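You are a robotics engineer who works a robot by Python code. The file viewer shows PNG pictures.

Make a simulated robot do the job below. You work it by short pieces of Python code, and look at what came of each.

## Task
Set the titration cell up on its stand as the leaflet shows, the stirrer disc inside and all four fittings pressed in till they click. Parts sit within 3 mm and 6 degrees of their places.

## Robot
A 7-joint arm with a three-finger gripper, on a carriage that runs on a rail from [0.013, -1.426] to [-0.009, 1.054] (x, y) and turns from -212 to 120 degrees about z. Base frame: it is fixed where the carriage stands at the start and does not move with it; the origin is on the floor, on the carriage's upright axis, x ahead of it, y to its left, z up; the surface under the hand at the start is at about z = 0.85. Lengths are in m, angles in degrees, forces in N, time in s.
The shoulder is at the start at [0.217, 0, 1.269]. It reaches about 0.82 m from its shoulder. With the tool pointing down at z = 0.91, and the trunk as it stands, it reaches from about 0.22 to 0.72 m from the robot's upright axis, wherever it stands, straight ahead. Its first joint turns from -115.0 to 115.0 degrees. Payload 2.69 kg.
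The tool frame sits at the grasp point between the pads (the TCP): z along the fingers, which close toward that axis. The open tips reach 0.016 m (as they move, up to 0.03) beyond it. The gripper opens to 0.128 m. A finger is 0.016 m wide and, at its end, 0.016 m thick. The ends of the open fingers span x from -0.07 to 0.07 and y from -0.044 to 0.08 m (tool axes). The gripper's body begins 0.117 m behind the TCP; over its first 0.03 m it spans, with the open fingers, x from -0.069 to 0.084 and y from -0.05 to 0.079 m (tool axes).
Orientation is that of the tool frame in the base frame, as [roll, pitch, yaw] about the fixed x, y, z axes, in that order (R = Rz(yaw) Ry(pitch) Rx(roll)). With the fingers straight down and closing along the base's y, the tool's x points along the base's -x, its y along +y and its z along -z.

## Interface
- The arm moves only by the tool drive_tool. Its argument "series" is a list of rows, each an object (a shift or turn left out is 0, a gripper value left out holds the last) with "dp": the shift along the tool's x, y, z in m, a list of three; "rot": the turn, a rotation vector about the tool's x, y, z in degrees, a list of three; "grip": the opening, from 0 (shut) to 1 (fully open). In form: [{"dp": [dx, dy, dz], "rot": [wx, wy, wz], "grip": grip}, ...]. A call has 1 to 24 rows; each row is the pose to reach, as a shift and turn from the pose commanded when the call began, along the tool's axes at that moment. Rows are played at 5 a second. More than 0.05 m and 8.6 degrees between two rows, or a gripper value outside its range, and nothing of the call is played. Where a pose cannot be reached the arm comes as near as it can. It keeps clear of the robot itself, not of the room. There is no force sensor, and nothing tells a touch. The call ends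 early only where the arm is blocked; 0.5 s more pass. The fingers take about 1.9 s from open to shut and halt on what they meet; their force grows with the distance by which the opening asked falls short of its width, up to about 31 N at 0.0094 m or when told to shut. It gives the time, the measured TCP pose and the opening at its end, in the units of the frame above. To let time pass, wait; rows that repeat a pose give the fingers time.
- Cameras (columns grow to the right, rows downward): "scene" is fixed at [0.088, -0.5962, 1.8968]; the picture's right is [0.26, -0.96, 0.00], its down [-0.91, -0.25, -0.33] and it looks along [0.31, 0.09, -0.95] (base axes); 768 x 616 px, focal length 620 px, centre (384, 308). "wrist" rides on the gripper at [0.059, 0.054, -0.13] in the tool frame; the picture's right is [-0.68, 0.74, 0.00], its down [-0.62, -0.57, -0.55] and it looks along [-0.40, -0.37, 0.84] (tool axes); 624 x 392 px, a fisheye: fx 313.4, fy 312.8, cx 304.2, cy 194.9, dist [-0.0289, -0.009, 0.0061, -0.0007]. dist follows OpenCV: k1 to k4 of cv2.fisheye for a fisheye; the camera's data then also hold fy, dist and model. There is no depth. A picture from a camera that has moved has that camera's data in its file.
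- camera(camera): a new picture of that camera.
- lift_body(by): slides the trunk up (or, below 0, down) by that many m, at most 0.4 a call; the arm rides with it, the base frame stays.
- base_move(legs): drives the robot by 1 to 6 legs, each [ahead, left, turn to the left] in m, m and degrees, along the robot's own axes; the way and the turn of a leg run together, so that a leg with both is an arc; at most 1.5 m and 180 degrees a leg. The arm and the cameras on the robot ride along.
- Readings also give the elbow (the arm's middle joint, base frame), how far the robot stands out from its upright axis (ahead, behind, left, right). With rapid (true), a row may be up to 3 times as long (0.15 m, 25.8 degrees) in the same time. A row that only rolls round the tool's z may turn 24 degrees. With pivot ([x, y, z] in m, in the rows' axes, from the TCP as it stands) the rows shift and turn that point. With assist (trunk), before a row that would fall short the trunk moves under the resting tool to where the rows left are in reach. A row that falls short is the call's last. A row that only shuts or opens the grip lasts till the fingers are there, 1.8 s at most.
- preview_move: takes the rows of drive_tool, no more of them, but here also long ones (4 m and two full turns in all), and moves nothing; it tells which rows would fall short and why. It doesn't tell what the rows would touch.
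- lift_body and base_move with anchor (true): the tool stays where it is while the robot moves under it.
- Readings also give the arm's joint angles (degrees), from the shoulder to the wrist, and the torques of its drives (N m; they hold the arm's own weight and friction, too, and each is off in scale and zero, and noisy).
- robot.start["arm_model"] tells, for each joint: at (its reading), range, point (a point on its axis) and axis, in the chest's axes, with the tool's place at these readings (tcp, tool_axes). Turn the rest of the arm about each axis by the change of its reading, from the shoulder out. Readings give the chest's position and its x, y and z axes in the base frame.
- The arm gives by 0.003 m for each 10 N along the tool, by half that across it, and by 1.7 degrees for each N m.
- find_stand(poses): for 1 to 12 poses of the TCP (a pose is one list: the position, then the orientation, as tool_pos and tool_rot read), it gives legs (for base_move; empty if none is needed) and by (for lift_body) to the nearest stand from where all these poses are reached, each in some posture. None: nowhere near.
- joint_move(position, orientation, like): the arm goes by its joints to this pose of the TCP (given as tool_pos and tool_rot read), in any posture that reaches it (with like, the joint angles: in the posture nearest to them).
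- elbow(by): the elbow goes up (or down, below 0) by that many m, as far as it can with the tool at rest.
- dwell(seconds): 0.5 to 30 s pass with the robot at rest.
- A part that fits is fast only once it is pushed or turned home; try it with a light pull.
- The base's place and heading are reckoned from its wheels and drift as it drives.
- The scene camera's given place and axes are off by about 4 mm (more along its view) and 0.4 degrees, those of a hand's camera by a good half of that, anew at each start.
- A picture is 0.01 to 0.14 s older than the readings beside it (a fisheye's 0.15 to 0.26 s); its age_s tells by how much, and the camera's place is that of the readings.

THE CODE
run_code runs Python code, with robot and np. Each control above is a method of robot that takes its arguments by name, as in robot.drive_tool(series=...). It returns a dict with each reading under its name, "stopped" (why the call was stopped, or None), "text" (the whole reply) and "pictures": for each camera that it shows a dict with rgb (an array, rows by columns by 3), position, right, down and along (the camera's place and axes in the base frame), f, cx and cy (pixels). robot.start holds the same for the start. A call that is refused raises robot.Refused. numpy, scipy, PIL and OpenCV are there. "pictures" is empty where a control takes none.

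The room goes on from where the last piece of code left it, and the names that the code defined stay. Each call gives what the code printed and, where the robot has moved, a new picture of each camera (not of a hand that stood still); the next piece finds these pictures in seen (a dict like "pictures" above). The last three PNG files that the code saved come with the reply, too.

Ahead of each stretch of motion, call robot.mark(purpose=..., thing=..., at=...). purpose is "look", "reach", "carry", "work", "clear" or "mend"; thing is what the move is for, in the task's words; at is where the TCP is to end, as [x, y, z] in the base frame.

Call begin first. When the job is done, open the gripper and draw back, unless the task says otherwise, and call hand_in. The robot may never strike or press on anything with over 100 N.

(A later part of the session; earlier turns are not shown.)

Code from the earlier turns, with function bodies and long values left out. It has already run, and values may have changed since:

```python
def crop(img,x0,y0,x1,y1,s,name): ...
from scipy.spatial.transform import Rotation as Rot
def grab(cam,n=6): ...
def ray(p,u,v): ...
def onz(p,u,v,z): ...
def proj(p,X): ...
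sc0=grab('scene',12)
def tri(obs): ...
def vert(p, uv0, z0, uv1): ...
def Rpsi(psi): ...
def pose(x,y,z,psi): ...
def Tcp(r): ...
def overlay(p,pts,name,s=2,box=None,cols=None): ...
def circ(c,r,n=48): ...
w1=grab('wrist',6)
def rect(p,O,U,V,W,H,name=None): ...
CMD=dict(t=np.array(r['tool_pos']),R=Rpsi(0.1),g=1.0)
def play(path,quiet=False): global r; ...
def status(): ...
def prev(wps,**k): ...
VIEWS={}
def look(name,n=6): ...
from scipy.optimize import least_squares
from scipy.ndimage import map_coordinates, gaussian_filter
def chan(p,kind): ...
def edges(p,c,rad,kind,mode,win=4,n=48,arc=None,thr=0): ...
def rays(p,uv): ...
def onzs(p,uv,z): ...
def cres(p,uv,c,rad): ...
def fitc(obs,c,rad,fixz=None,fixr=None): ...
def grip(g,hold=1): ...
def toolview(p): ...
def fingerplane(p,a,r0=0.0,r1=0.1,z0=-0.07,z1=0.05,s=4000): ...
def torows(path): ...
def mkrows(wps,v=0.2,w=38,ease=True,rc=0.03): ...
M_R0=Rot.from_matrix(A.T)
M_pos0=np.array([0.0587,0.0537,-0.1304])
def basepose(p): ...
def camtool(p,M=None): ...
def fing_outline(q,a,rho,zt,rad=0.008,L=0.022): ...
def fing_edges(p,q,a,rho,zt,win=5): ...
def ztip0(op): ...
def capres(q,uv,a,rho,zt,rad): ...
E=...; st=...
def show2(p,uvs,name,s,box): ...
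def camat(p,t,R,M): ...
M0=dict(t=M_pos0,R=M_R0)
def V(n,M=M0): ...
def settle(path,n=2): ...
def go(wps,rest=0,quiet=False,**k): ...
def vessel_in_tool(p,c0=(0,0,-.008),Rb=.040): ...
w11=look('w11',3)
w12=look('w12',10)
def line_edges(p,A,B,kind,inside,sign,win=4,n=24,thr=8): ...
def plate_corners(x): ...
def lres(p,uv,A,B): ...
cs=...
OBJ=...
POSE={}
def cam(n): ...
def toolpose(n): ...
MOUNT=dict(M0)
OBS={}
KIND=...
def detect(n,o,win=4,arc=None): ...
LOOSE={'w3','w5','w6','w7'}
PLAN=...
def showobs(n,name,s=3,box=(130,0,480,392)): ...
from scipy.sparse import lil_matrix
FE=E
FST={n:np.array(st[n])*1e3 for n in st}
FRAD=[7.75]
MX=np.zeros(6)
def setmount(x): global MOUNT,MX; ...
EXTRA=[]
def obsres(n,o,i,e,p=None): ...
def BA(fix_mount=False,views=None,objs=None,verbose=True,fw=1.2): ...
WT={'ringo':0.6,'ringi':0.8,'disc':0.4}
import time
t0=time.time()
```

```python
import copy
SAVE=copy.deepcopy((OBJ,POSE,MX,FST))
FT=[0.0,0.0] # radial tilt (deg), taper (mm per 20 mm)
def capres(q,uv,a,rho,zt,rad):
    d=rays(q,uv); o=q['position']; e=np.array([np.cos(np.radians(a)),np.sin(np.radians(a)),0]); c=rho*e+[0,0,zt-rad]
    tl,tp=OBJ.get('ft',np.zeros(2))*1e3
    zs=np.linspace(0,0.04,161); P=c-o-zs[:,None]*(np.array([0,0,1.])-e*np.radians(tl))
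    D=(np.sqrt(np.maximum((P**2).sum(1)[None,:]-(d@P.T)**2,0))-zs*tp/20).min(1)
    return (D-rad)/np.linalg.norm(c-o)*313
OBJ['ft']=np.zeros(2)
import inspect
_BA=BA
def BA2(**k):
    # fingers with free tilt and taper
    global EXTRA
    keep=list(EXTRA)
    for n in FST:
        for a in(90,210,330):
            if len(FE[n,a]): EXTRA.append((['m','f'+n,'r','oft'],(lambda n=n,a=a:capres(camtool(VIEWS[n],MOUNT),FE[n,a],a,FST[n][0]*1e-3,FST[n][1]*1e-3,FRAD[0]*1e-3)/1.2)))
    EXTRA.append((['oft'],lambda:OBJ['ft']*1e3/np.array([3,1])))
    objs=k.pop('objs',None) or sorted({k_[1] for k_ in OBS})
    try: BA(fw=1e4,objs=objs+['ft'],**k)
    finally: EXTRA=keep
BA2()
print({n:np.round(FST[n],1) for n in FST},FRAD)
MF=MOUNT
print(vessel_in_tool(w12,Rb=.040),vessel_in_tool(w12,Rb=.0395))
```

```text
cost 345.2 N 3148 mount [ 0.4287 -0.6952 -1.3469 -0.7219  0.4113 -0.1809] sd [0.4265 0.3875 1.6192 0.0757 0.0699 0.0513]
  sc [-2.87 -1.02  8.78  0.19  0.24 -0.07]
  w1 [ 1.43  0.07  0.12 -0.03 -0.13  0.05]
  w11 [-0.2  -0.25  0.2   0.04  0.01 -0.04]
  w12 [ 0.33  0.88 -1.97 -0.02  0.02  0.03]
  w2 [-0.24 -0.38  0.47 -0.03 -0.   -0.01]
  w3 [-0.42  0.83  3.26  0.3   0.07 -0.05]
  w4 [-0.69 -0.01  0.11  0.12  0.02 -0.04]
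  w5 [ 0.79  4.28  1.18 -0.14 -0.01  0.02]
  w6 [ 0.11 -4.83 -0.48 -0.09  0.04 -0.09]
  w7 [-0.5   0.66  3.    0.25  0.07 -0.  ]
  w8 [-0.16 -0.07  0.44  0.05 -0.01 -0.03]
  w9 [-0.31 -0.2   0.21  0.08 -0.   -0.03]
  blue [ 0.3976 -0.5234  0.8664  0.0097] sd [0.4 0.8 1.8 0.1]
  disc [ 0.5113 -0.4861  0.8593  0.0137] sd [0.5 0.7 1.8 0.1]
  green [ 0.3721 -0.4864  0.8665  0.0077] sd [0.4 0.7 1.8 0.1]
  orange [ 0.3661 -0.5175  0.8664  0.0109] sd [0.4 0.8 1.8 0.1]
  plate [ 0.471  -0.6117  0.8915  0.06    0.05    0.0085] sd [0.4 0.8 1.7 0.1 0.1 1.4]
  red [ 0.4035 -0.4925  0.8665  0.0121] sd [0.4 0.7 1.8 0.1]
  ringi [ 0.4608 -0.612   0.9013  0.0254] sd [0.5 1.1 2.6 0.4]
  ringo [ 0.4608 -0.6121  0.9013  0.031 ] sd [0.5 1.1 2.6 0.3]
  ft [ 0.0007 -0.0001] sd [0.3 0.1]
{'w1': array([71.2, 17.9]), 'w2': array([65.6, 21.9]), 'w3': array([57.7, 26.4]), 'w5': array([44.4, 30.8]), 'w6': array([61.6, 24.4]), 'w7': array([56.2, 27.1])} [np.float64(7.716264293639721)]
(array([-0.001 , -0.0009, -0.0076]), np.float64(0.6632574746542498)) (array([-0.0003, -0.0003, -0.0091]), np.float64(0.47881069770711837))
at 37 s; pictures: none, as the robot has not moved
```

```python
SAVE2=copy.deepcopy((OBJ,POSE,MX,FST))
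BA(fw=1e4)
MF=MOUNT
print(vessel_in_tool(w12,Rb=.040),vessel_in_tool(w12,Rb=.0395))
SAVE3=copy.deepcopy((OBJ,POSE,MX,FST))
a=w11['rgb'].astype(float); a=np.clip((a-60)*3.5,0,255).astype(np.uint8)
crop(a,215,85,400,270,6,'a.png')
a=w12['rgb'].astype(float); a=np.clip((a-30)*3.5,0,255).astype(np.uint8)
crop(a,215,75,400,260,6,'b.png')
```

```text
cost 315.7 N 2623 mount [-0.4415 -2.8134  1.3207 -0.7146  0.476   0.0542] sd [1.5792 1.5729 2.3431 0.0807 0.0786 0.1408]
  sc [-3.39 -1.51  7.38  0.16  0.31 -0.28]
  w1 [ 0.73 -0.23  0.09 -0.06 -0.06  0.05]
  w11 [ 0.03 -0.16  0.19  0.03 -0.01 -0.03]
  w12 [-0.17  0.7  -1.94 -0.03  0.03  0.04]
  w2 [ 0.03 -0.27  0.55 -0.04 -0.02  0.01]
  w3 [-0.18  0.95  3.26  0.29  0.06 -0.04]
  w4 [-0.45  0.09  0.09  0.12  0.01 -0.02]
  w5 [ 0.26  4.1   1.22 -0.14 -0.01  0.04]
  w6 [ 0.35 -4.71 -0.43 -0.11  0.02 -0.07]
  w7 [-0.28  0.79  3.03  0.24  0.04  0.02]
  w8 [ 0.07  0.02  0.42  0.04 -0.02 -0.01]
  w9 [-0.08 -0.11  0.2   0.07 -0.02 -0.02]
  blue [ 0.3965 -0.5256  0.8635  0.0097] sd [1.7 1.7 2.5 0.1]
  disc [ 0.5104 -0.4887  0.8563  0.0138] sd [1.6 1.7 2.6 0.1]
  green [ 0.3711 -0.4885  0.8636  0.0077] sd [1.7 1.7 2.5 0.1]
  orange [ 0.365  -0.5196  0.8635  0.011 ] sd [1.7 1.8 2.5 0.1]
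  plate [ 0.4697 -0.6143  0.8886  0.06    0.05    0.0049] sd [1.7 1.7 2.5 0.1 0.1 2.6]
  red [ 0.4026 -0.4947  0.8636  0.0121] sd [1.7 1.7 2.5 0.1]
  ringi [ 0.4595 -0.6146  0.8983  0.0254] sd [1.7 1.9 3.1 0.4]
  ringo [ 0.4595 -0.6146  0.8983  0.0311] sd [1.7 1.9 3.1 0.3]
(array([-0.0015, -0.0033, -0.0048]), np.float64(0.49361866847530983)) (array([-0.0008, -0.0027, -0.0063]), np.float64(0.49361785141142817))
at 37 s; pictures: a.png, b.png
```

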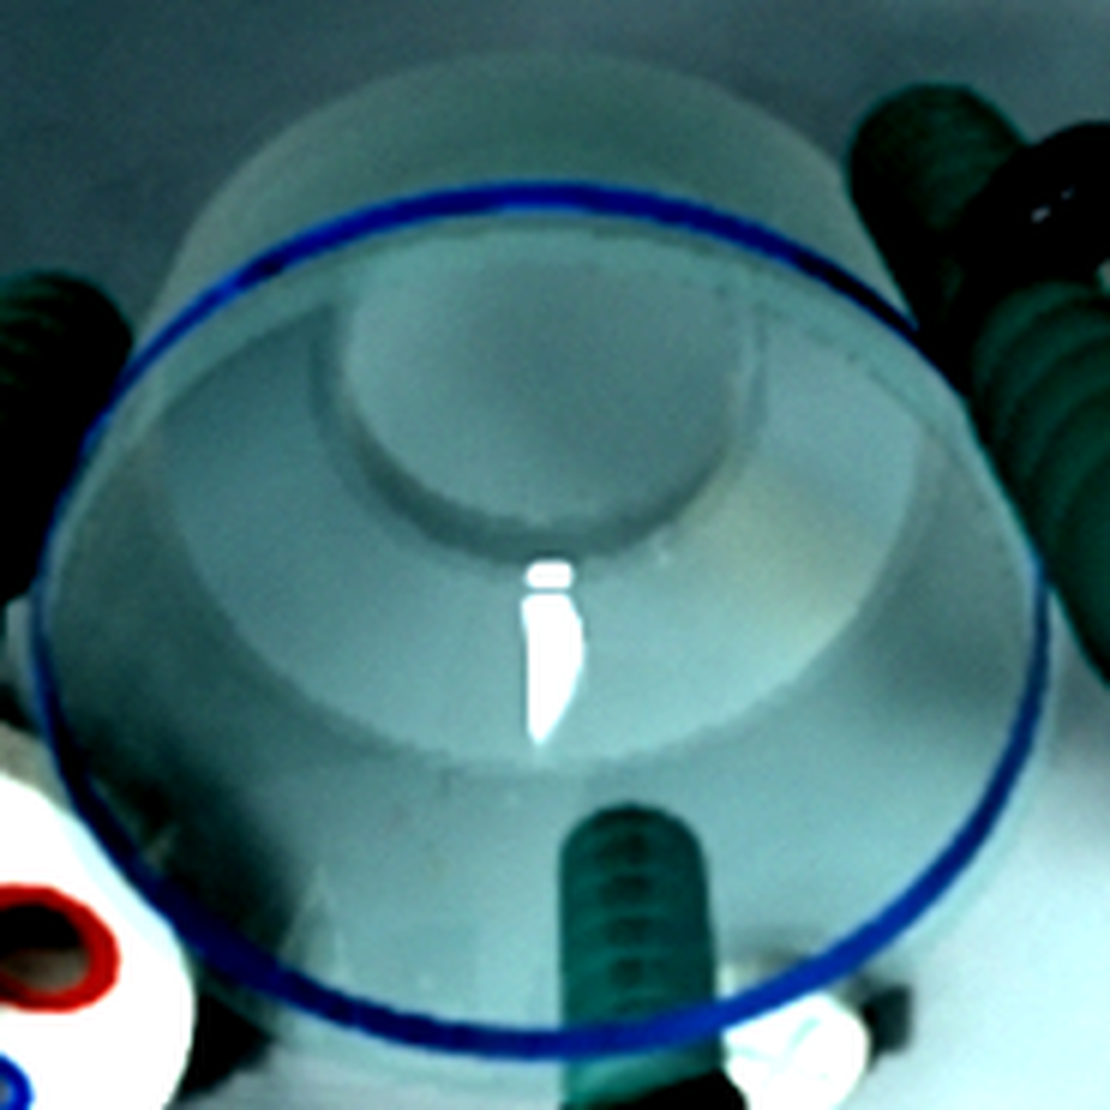

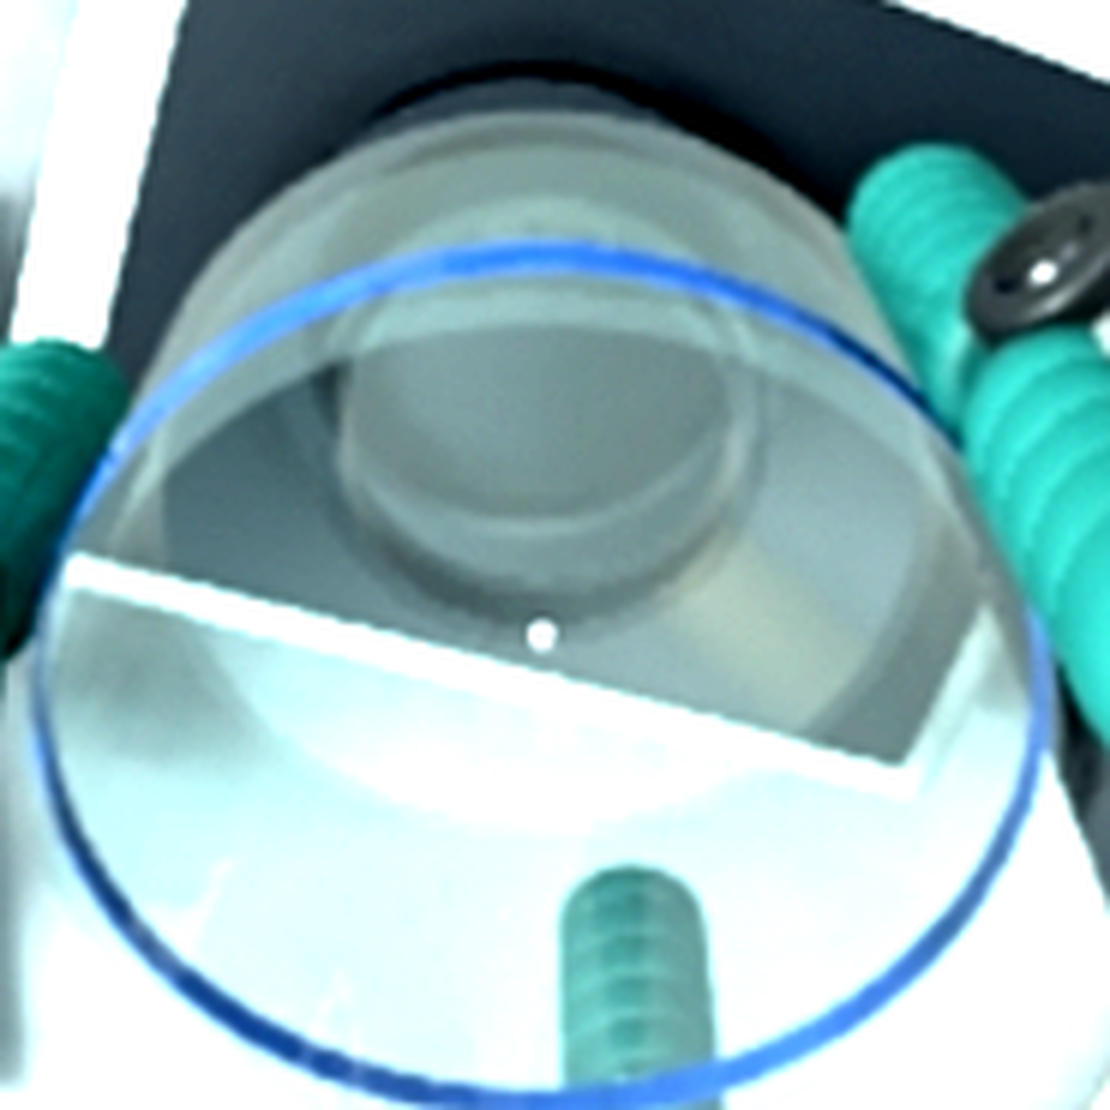

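```python
o_,p_,m_,f_=copy.deepcopy(SAVE2); OBJ.update(o_); POSE.update(p_); setmount(m_); FST.update(f_); MF=MOUNT
t,R=toolpose('w12'); print(t,(R*CMD['R'].inv()).as_rotvec(degrees=True),'ring in tool',R.inv().apply(OBJ['ringo'][:3]-t), 'foot',t+R.apply([0,0,.06]))
t10,_=toolpose('w9'); print(t10)
q=camtool(w11,MOUNT); q['rgb']=np.clip((w11['rgb'].astype(float)-60)*3.5,0,255).astype(np.uint8)
overlay(q,[circ([0,0,.060],.024),circ([0,0,.057],.021),circ([0,0,.052],.024),circ([0,0,.032],.040),circ([0,0,-.013],.0395)],'a.png',6,(215,85,400,270))
```

```text
[ 0.4623 -0.6135  0.9759] [-0.0542  0.1001 -0.0244] ring in tool [0.0019 0.0007 0.0746] foot [ 0.4622 -0.6136  0.9159]
[ 0.4426 -0.3871  0.9108]
at 37 s; pictures: a.png
```

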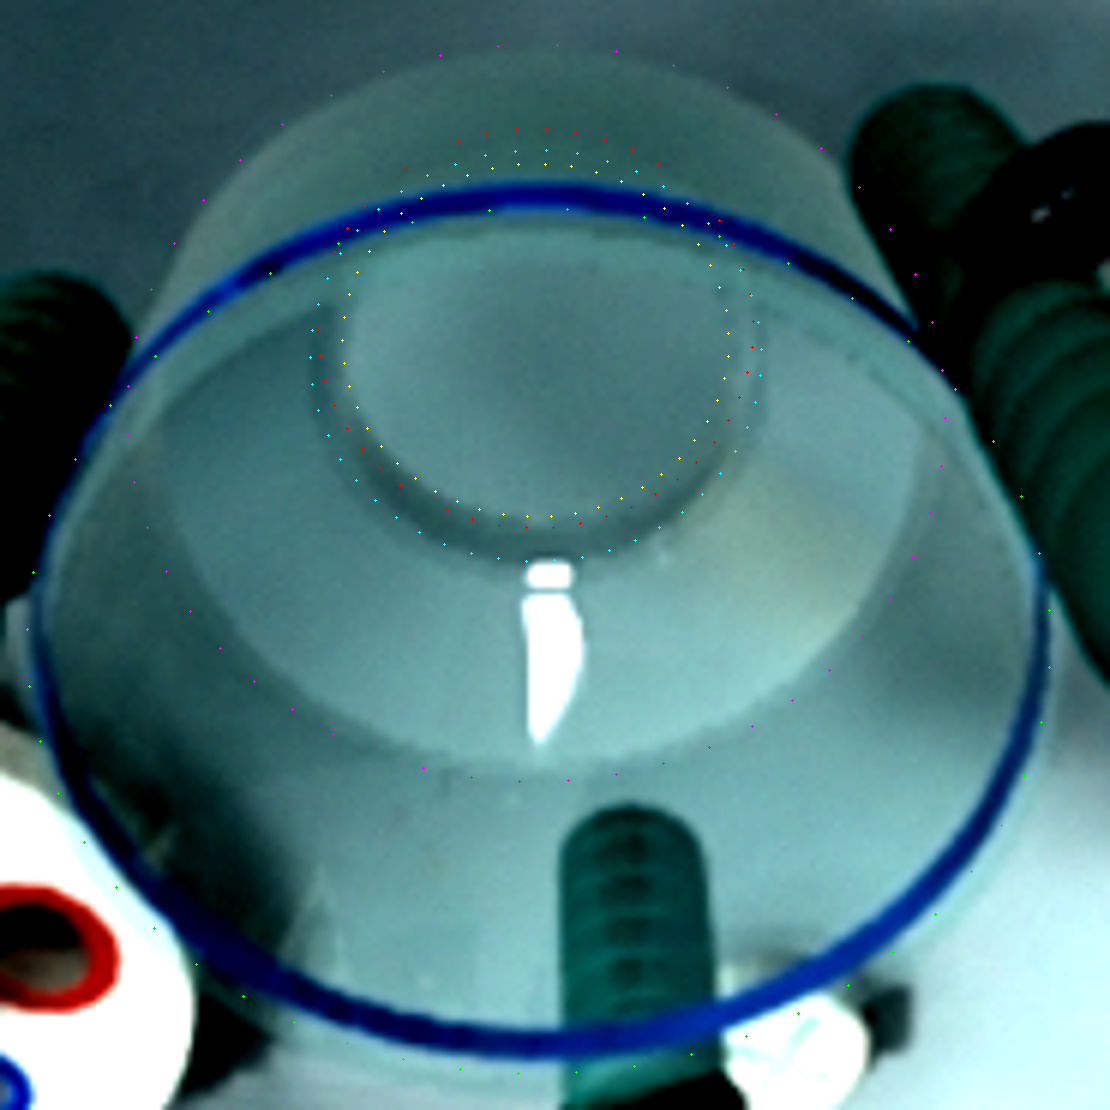

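```python
def locate(n,objs=('plate',),win=5,sg=(2,.15),verbose=True):
    """pose of one view against the known parts"""
    for it in range(2):
        for o in objs: detect(n,o,win if it==0 else 2.5)
        def f(d):
            POSE[n]=d; p=cam(n); o_=[d/np.array([sg[0]]*3+[sg[1]]*3)]
            for (m,o,i),e in OBS.items():
                if m==n and o in objs: o_.append(obsres(n,o,i,e,p)/(0.3*max(1,np.sqrt(len(e)/6))))
            return np.concatenate(o_)
        s=least_squares(f,POSE.get(n,np.zeros(6)),loss='soft_l1'); POSE[n]=s.x
    t,R=toolpose(n)
    if verbose: print(n,'tool',t,'-cmd mm',np.round((t-VIEWS[n]['cmd'][0])*1e3,1),'rot-cmd',np.round((R*VIEWS[n]['cmd'][1].inv()).as_rotvec(degrees=True),2),'corr',np.round(s.x,2),'rms',np.std(s.fun).round(2))
    return t,R
go([([0.4602,-0.6126,0.970],None,None,0.04),([0.4602,-0.6126,0.9535],None,None,0.02)],v=0.04,rc=0.003,rest=2)
w13=look('w13',6); print(vessel_in_tool(w13,Rb=.0395)); locate('w13')
crop(w13['rgb'],180,10,450,290,4.5,'a.png')
```

```text
t 38.6 cmd [ 0.4602 -0.6126  0.9535] meas-cmd mm [0.7 0.9 2.7] rot err [ 0.14  0.04 -0.  ] open 0.0791 q [-11.3, 52.6, 47.3, 119.2, -4.1, 15.6, -14.9] tq [-0.28, 0.44, -12.08, -1.63, -0.05, -0.15, -0.06] chest [0.0042, -0.4301, 1.285]
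(array([-0.0003, -0.0002, -0.0091]), np.float64(0.491898650364378))
w13 tool [ 0.4603 -0.6118  0.9537] -cmd mm [0.1 0.8 0.2] rot-cmd [ 0.02  0.05 -0.01] corr [ 0.13  0.56 -1.31  0.01 -0.    0.04] rms 0.2
at 39 s; pictures: scene, wrist, a.png
```

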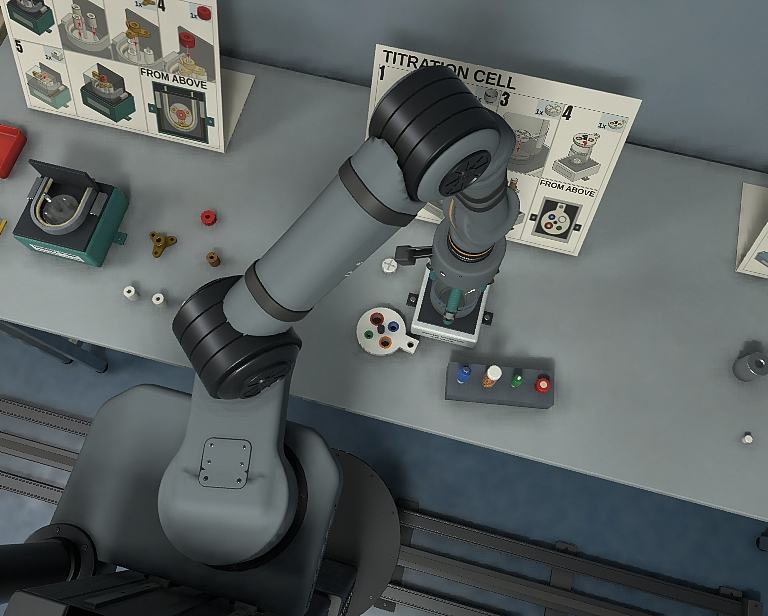

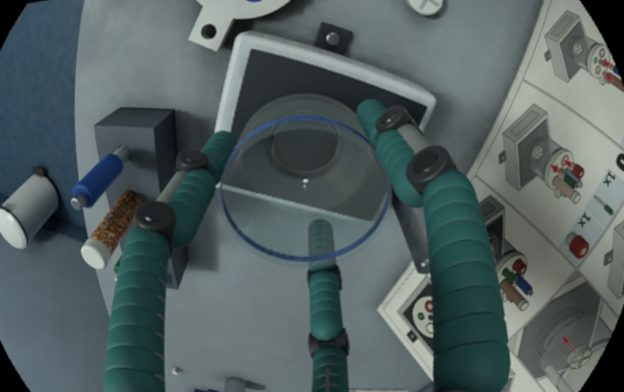

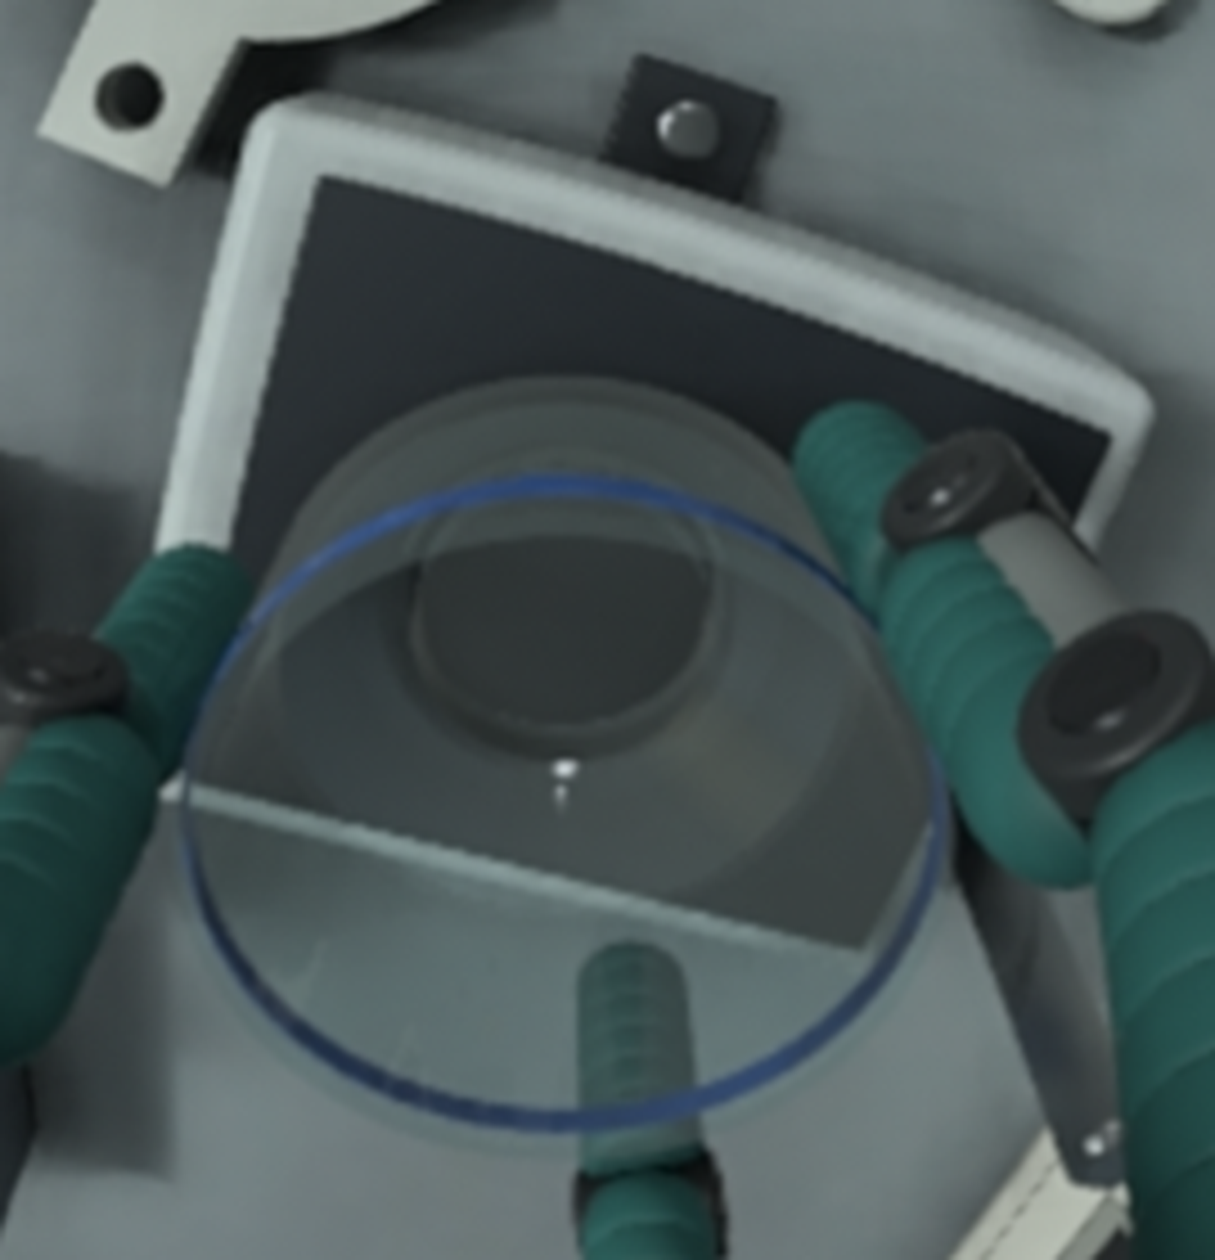

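```python
robot.mark(purpose="clear",thing="titration vessel",at=[0.461,-0.61,1.015])
grip(0.70)
w14=look('w14',4)
go([([0.4603,-0.6124,1.016],None,None)],v=0.12,quiet=True)
robot.mark(purpose="reach",thing="stirrer disc",at=[0.5113,-0.4861,0.881])
go([([0.468,-0.56,1.018],None,0.33),([0.497,-0.505,1.0],None,None),([0.5113,-0.4861,0.912],None,None)],v=0.16,rc=0.02,rest=2)
w15=look('w15',8)
crop(w15['rgb'],150,40,500,392,3.4,'a.png')
crop(w14['rgb'],180,10,450,290,4,'b.png')
```

```text
t 39.4 cmd [ 0.4602 -0.6126  0.9535] meas-cmd mm [-0.2  0.2 -0.6] rot err [ 0.14  0.04 -0.  ] open 0.0892 q [-11.3, 52.7, 47.7, 119.2, -4.1, 15.3, -14.7] tq [-1.13, -0.15, -13.01, -1.66, 0.03, -0.02, 0.0] chest [0.0042, -0.4303, 1.2849]
t 43.2 cmd [ 0.5113 -0.4861  0.912 ] meas-cmd mm [-1.1  1.  -0.3] rot err [ 0.05  0.09 -0.1 ] open 0.0419 q [-24.7, 46.4, 56.0, 115.1, -2.7, 10.4, 6.2] tq [-1.0, 0.62, -13.7, -0.65, 0.07, -0.04, -0.06] chest [0.0043, -0.4304, 1.2849]
at 43 s; pictures: scene, wrist, a.png, b.png
```

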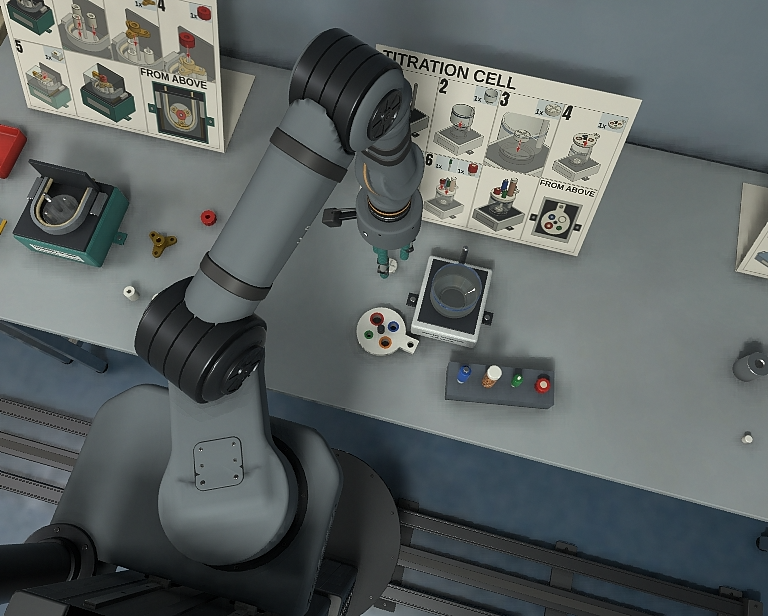

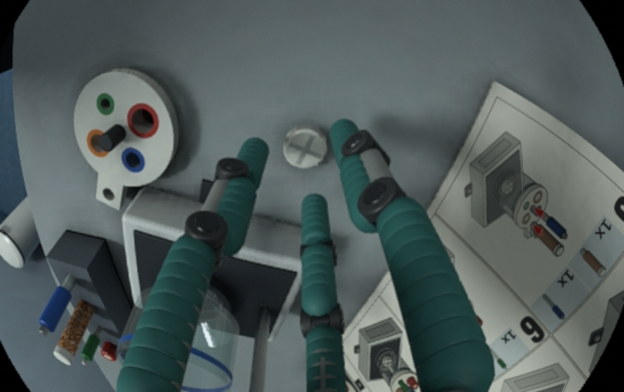

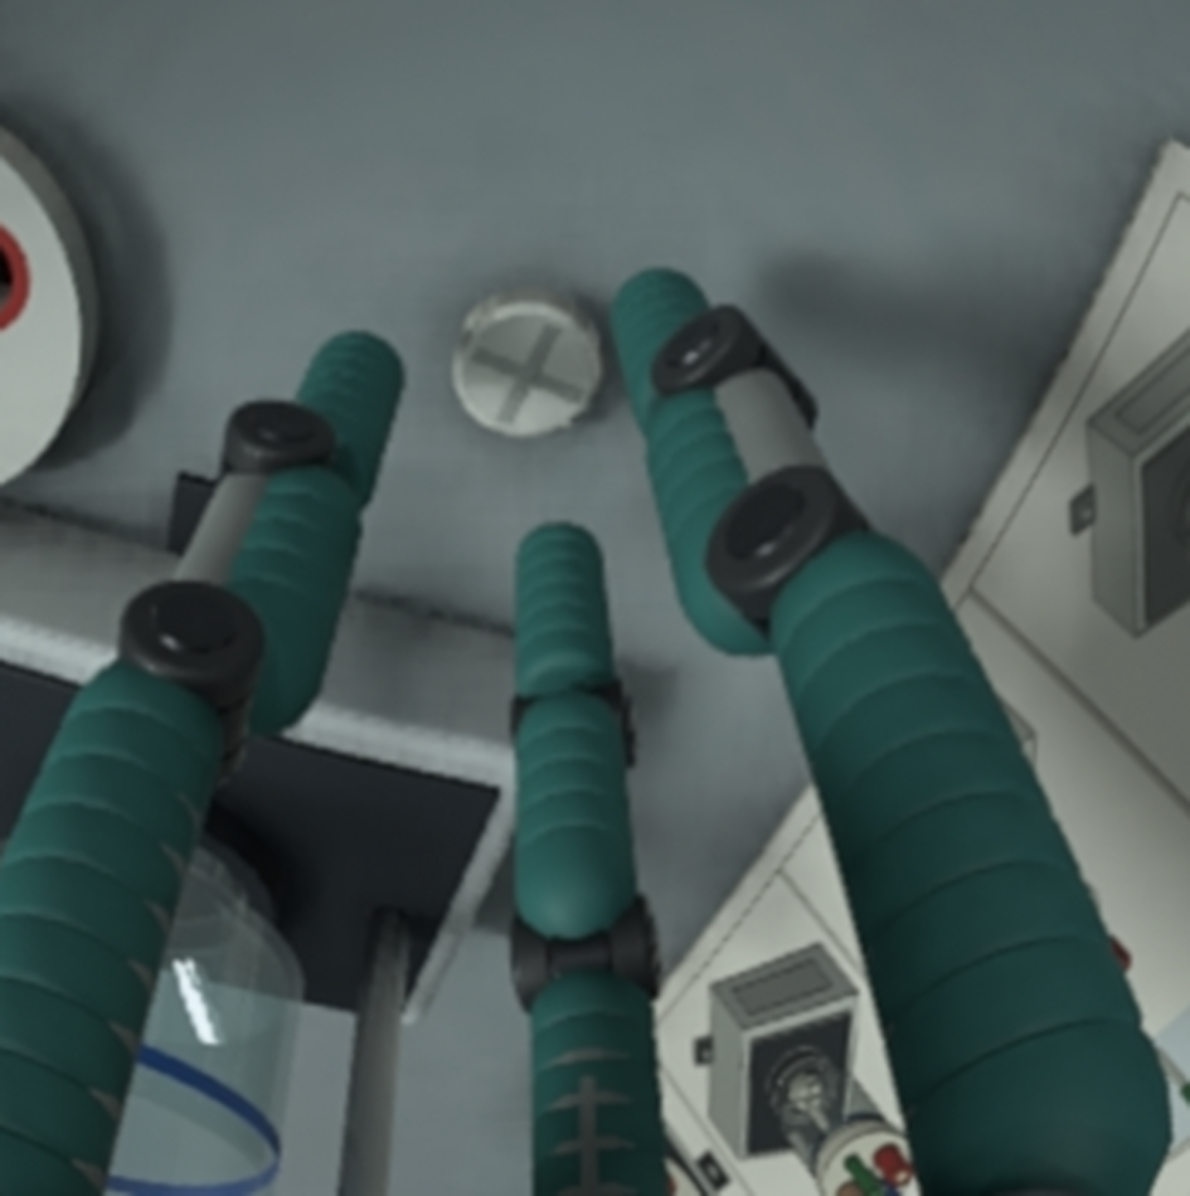

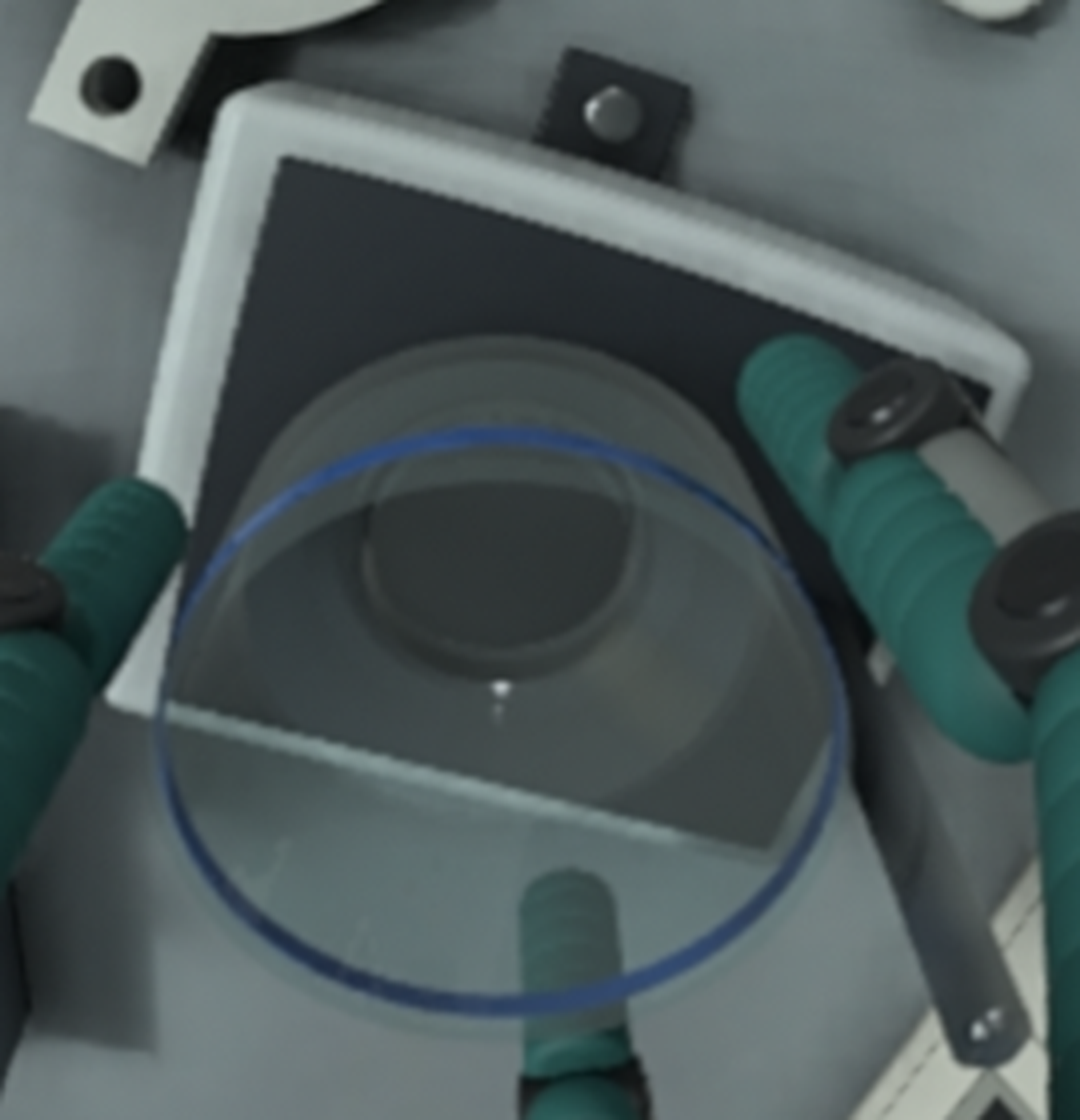

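```python
t,R=locate('w14'); cv_,_=vessel_in_tool(w14,Rb=.0395); print('vessel band',t+R.apply(cv_))
locate('w15',('plate','red','green','blue','orange'))
detect('w15','disc',3)
for it in range(2):
    FST['w15']=FST.get('w15',np.array([41.9/2+7.3,32.2]))
    for a in(90,210,330): FE['w15',a]=fing_edges(w15,camtool(w15,MOUNT),a,*(FST['w15']*1e-3),win=3)
    if it==0: BA2()
print({n:np.round(FST[n],1) for n in FST},FRAD); MF=MOUNT
print(toolpose('w15')[0]-CMD['t'])
crop(w15['rgb'],270,110,345,185,14,'a.png')
crop(w15['rgb'],175,110,425,345,5.5,'b.png')
crop(w15['rgb'],30,55,200,375,4,'c.png')
```

```text
w14 tool [ 0.4604 -0.6121  0.9515] -cmd mm [ 0.2  0.5 -2. ] rot-cmd [ 0.04  0.04 -0.09] corr [ 0.22  0.34 -1.89  0.01 -0.   -0.08] rms 0.29
vessel band [ 0.4604 -0.6121  0.963 ]
w15 tool [ 0.5109 -0.484   0.9109] -cmd mm [-0.4  2.1 -1.1] rot-cmd [ 0.09  0.22 -0.01] corr [ 0.04  1.24 -0.91  0.05  0.13  0.07] rms 0.34
cost 391.1 N 3667 mount [ 0.388  -0.4196 -1.2741 -0.6367  0.4204 -0.1568] sd [0.4103 0.3715 1.6131 0.0678 0.0626 0.0475]
  sc [-3.18 -1.27  9.57  0.18  0.24 -0.05]
  w1 [ 1.43  0.08  0.41 -0.05 -0.12  0.06]
  w11 [-0.21 -0.41  0.47  0.03 -0.   -0.05]
  w12 [ 0.24  0.61 -1.41 -0.05  0.03  0.03]
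  w13 [ 0.04  0.29 -0.53  0.02 -0.    0.03]
  w14 [ 0.15  0.07 -1.03  0.03 -0.01 -0.04]
  w15 [-0.07  0.73 -0.67  0.04  0.06  0.06]
  w2 [-0.18 -0.53  0.69 -0.04 -0.01 -0.02]
  w3 [-0.45  0.59  3.48  0.29  0.03 -0.06]
  w4 [-0.71 -0.15  0.38  0.12  0.   -0.05]
  w5 [ 0.71  4.05  1.78 -0.18  0.01  0.01]
  w6 [ 0.15 -4.96 -0.15 -0.1   0.03 -0.1 ]
  w7 [-0.51  0.38  3.2   0.25  0.03 -0.02]
  w8 [-0.17 -0.21  0.71  0.04 -0.02 -0.04]
  w9 [-0.32 -0.35  0.49  0.07 -0.02 -0.04]
  blue [ 0.3975 -0.5239  0.8666  0.0097] sd [0.3 0.6 1.7 0. ]
  disc [ 0.5113 -0.4864  0.8594  0.0138] sd [0.4 0.6 1.8 0.1]
  green [ 0.3719 -0.4868  0.8667  0.0077] sd [0.3 0.6 1.7 0.1]
  orange [ 0.366  -0.518   0.8666  0.011 ] sd [0.3 0.6 1.7 0.1]
  plate [ 0.4709 -0.6122  0.892   0.06    0.05    0.0084] sd [0.3 0.6 1.7 0.1 0.1 1.2]
  red [ 0.4034 -0.4929  0.8666  0.0121] sd [0.3 0.6 1.7 0. ]
  ringi [ 0.4607 -0.6124  0.9018  0.0254] sd [0.4 1.  2.6 0.4]
  ringo [ 0.4607 -0.6124  0.9018  0.031 ] sd [0.4 1.  2.6 0.3]
  ft [ 0.0008 -0.0001] sd [0.3 0.1]
{'w1': array([71.2, 17.9]), 'w2': array([65.6, 22. ]), 'w3': array([57.7, 26.4]), 'w5': array([44.4, 30.8]), 'w6': array([61.6, 24.4]), 'w7': array([56.2, 27.1]), 'w15': array([28.7, 32.6])} [np.float64(7.727801975697476)]
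[-0.0005  0.0016 -0.0008]
at 43 s; pictures: a.png, b.png, c.png
```

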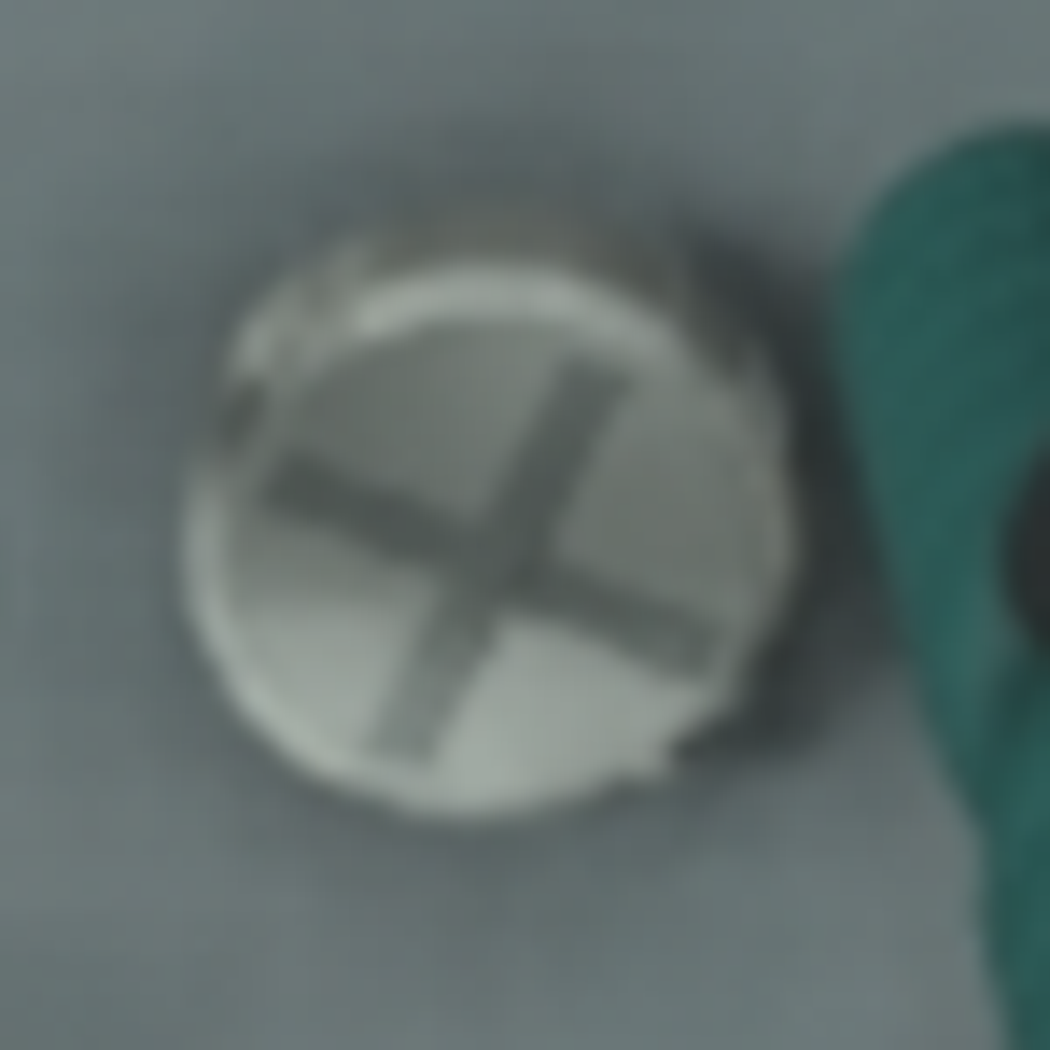

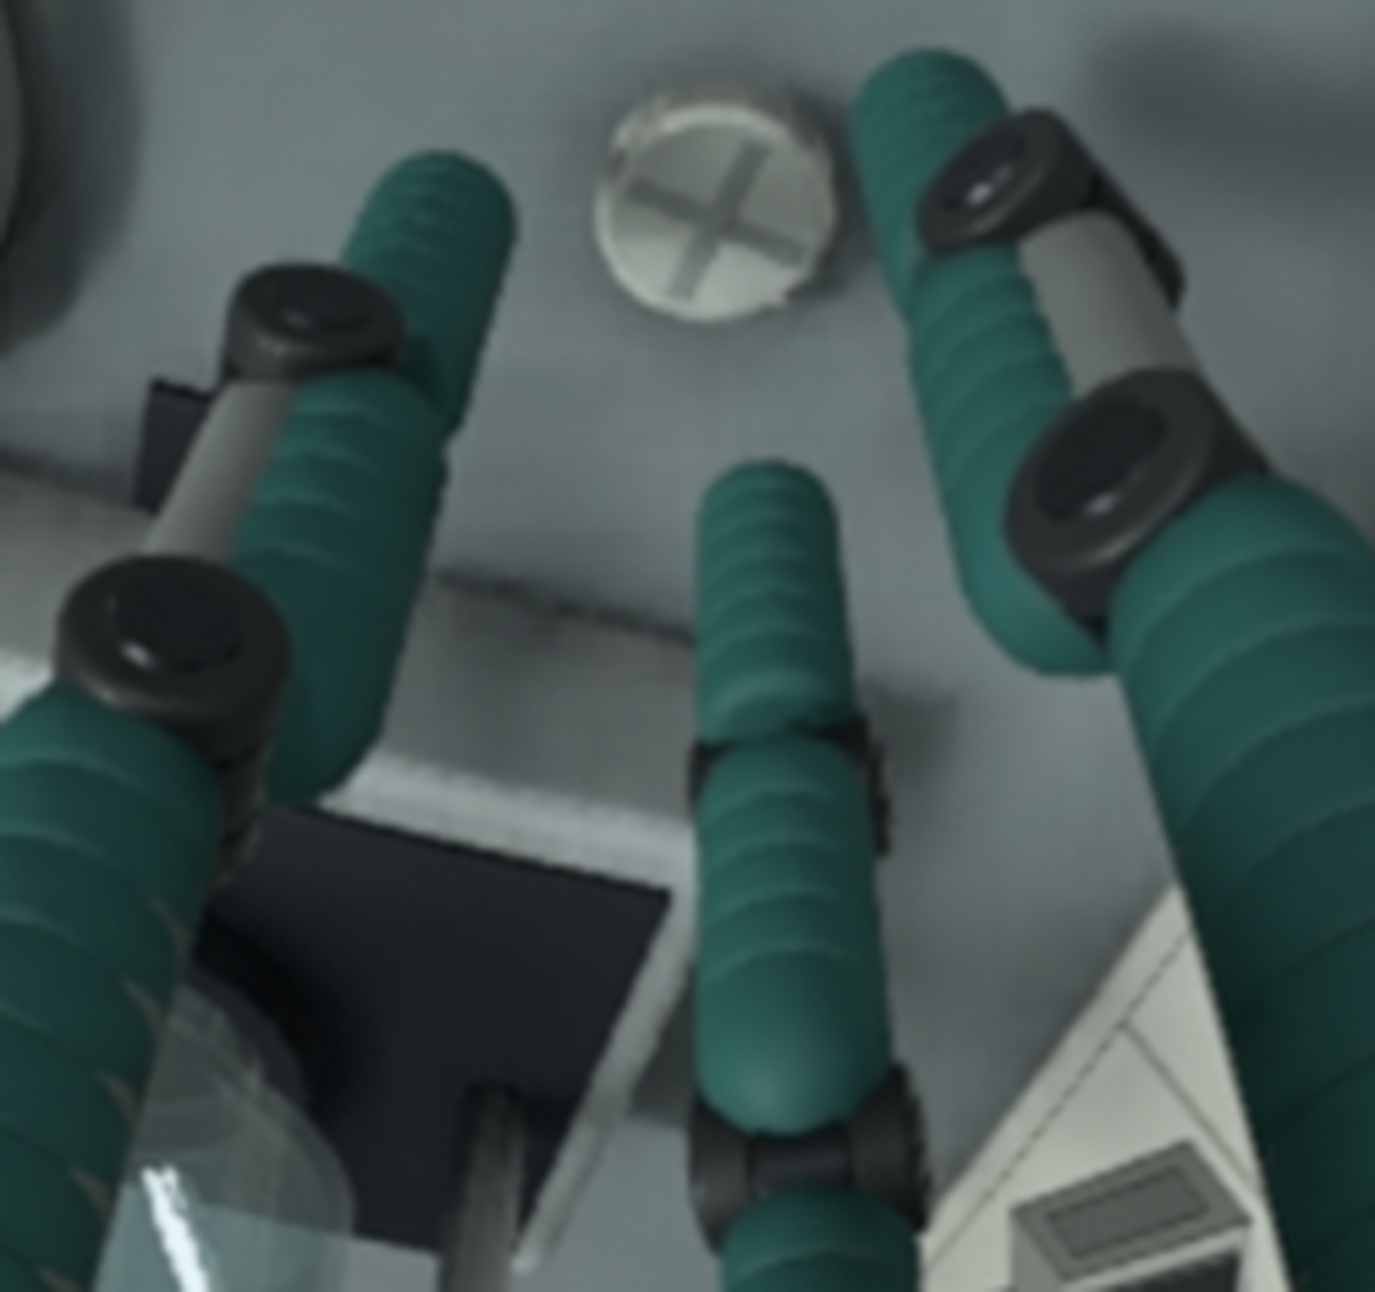

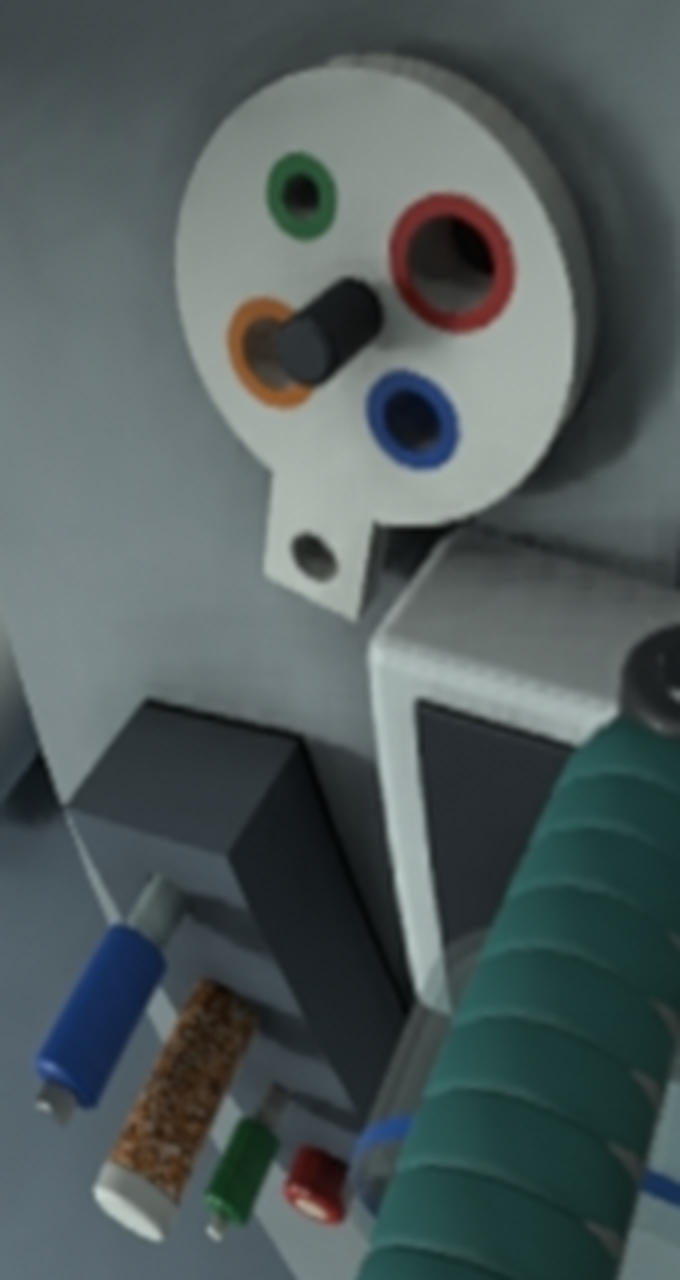

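```python
q=camtool(w15,MOUNT)
def hub(uv330,uv90):
    def f(x):
        o=[]
        for a,sg,uv in((330,1,uv330),(90,-1,uv90)):
            e=np.array([np.cos(np.radians(a)),np.sin(np.radians(a)),0]); tn=np.array([-e[1],e[0],0])
            o.append(proj(q,x[0]*e+sg*x[1]*tn+[0,0,x[2]])[0]-uv)
        return np.concatenate(o)
    s=least_squares(f,[.035,.01,-.01],x_scale=.001); return s.x,s.fun
pp=lambda u,v:(175+u/5.5-.5,110+v/5.5-.5)
h1=hub(pp(318,303),pp(995,172)); h2=hub(pp(178,615),pp(1100,455)); print(h1,h2)
pts=[]
for h,rk in((h1[0],.0075),(h2[0],.008)):
  for a in(90,210,330):
    e=np.array([np.cos(np.radians(a)),np.sin(np.radians(a)),0]); tn=np.array([-e[1],e[0],0]); an=np.linspace(0,6.283,40)
    pts.append(np.vstack([h[0]*e+sg*(h[1]-.001)*tn+[0,0,h[2]]+rk*(np.outer(np.cos(an),e)+np.outer(np.sin(an),[0,0,1])) for sg in(1,-1)]))
overlay(q,pts,'a.png',5.5,(175,110,425,345))
c15=lambda u,v:(30+u/4-.5,55+v/4-.5)
print('rack foot',tri([(cam('w15'),*c15(302,738)),(cam('w5'),80+412/4-.5,412/4-.5)]))
print('rack foot2',tri([(cam('w15'),*c15(150,701)),(cam('w5'),80+210/4-.5,402/4-.5)]))
print('rack top',tri([(cam('w15'),*c15(230,856)),(cam('w5'),80+338/4-.5,470/4-.5)]))
print('rack top2',tri([(cam('w15'),*c15(68,806)),(cam('w5'),80+115/4-.5,463/4-.5)]))
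print('leaflet corner',tri([(cam('w15'),494.5,81.5),(cam('w1'),387.5,33.5),(cam('sc'),358.8,204.3)]))
print('knob top',tri([(cam('w15'),*c15(303,350)),(cam('w6'),165+288/6-.5,150+402/6-.5)]))
d=OBJ['disc']; overlay(cam('w15'),[circ(d[:3],d[3]),circ([d[0],d[1],.849],.014)],'b.png',14,(270,110,345,185))
```

```text
(array([ 0.0357,  0.0071, -0.0096]), array([ 0.1375,  0.6109, -0.1071, -0.5873])) (array([ 0.0362,  0.0087, -0.0534]), array([ 0.1224,  0.6978, -0.1204, -0.6403]))
rack foot (array([ 0.3548, -0.6321,  0.8503]), [array([-0.1, -0.1]), array([0.1, 0.1])])
rack foot2 (array([ 0.3013, -0.6411,  0.8495]), [array([-0.5, -0.2]), array([0.5, 0.3])])
rack top (array([ 0.3548, -0.6322,  0.8915]), [array([-0.8, -0.4]), array([0.8, 0.5])])
rack top2 (array([ 0.2997, -0.6423,  0.8909]), [array([-0.5, -0.2]), array([0.5, 0.3])])
leaflet corner (array([ 0.6196, -0.3957,  0.8538]), [array([-0.9,  0.2]), array([-1.1,  0.5]), array([-1.1, -0.8])])
knob top (array([ 0.3839, -0.5056,  0.8826]), [array([ 0.3, -0.4]), array([-0.2,  0.3])])
at 43 s; pictures: a.png, b.png
```

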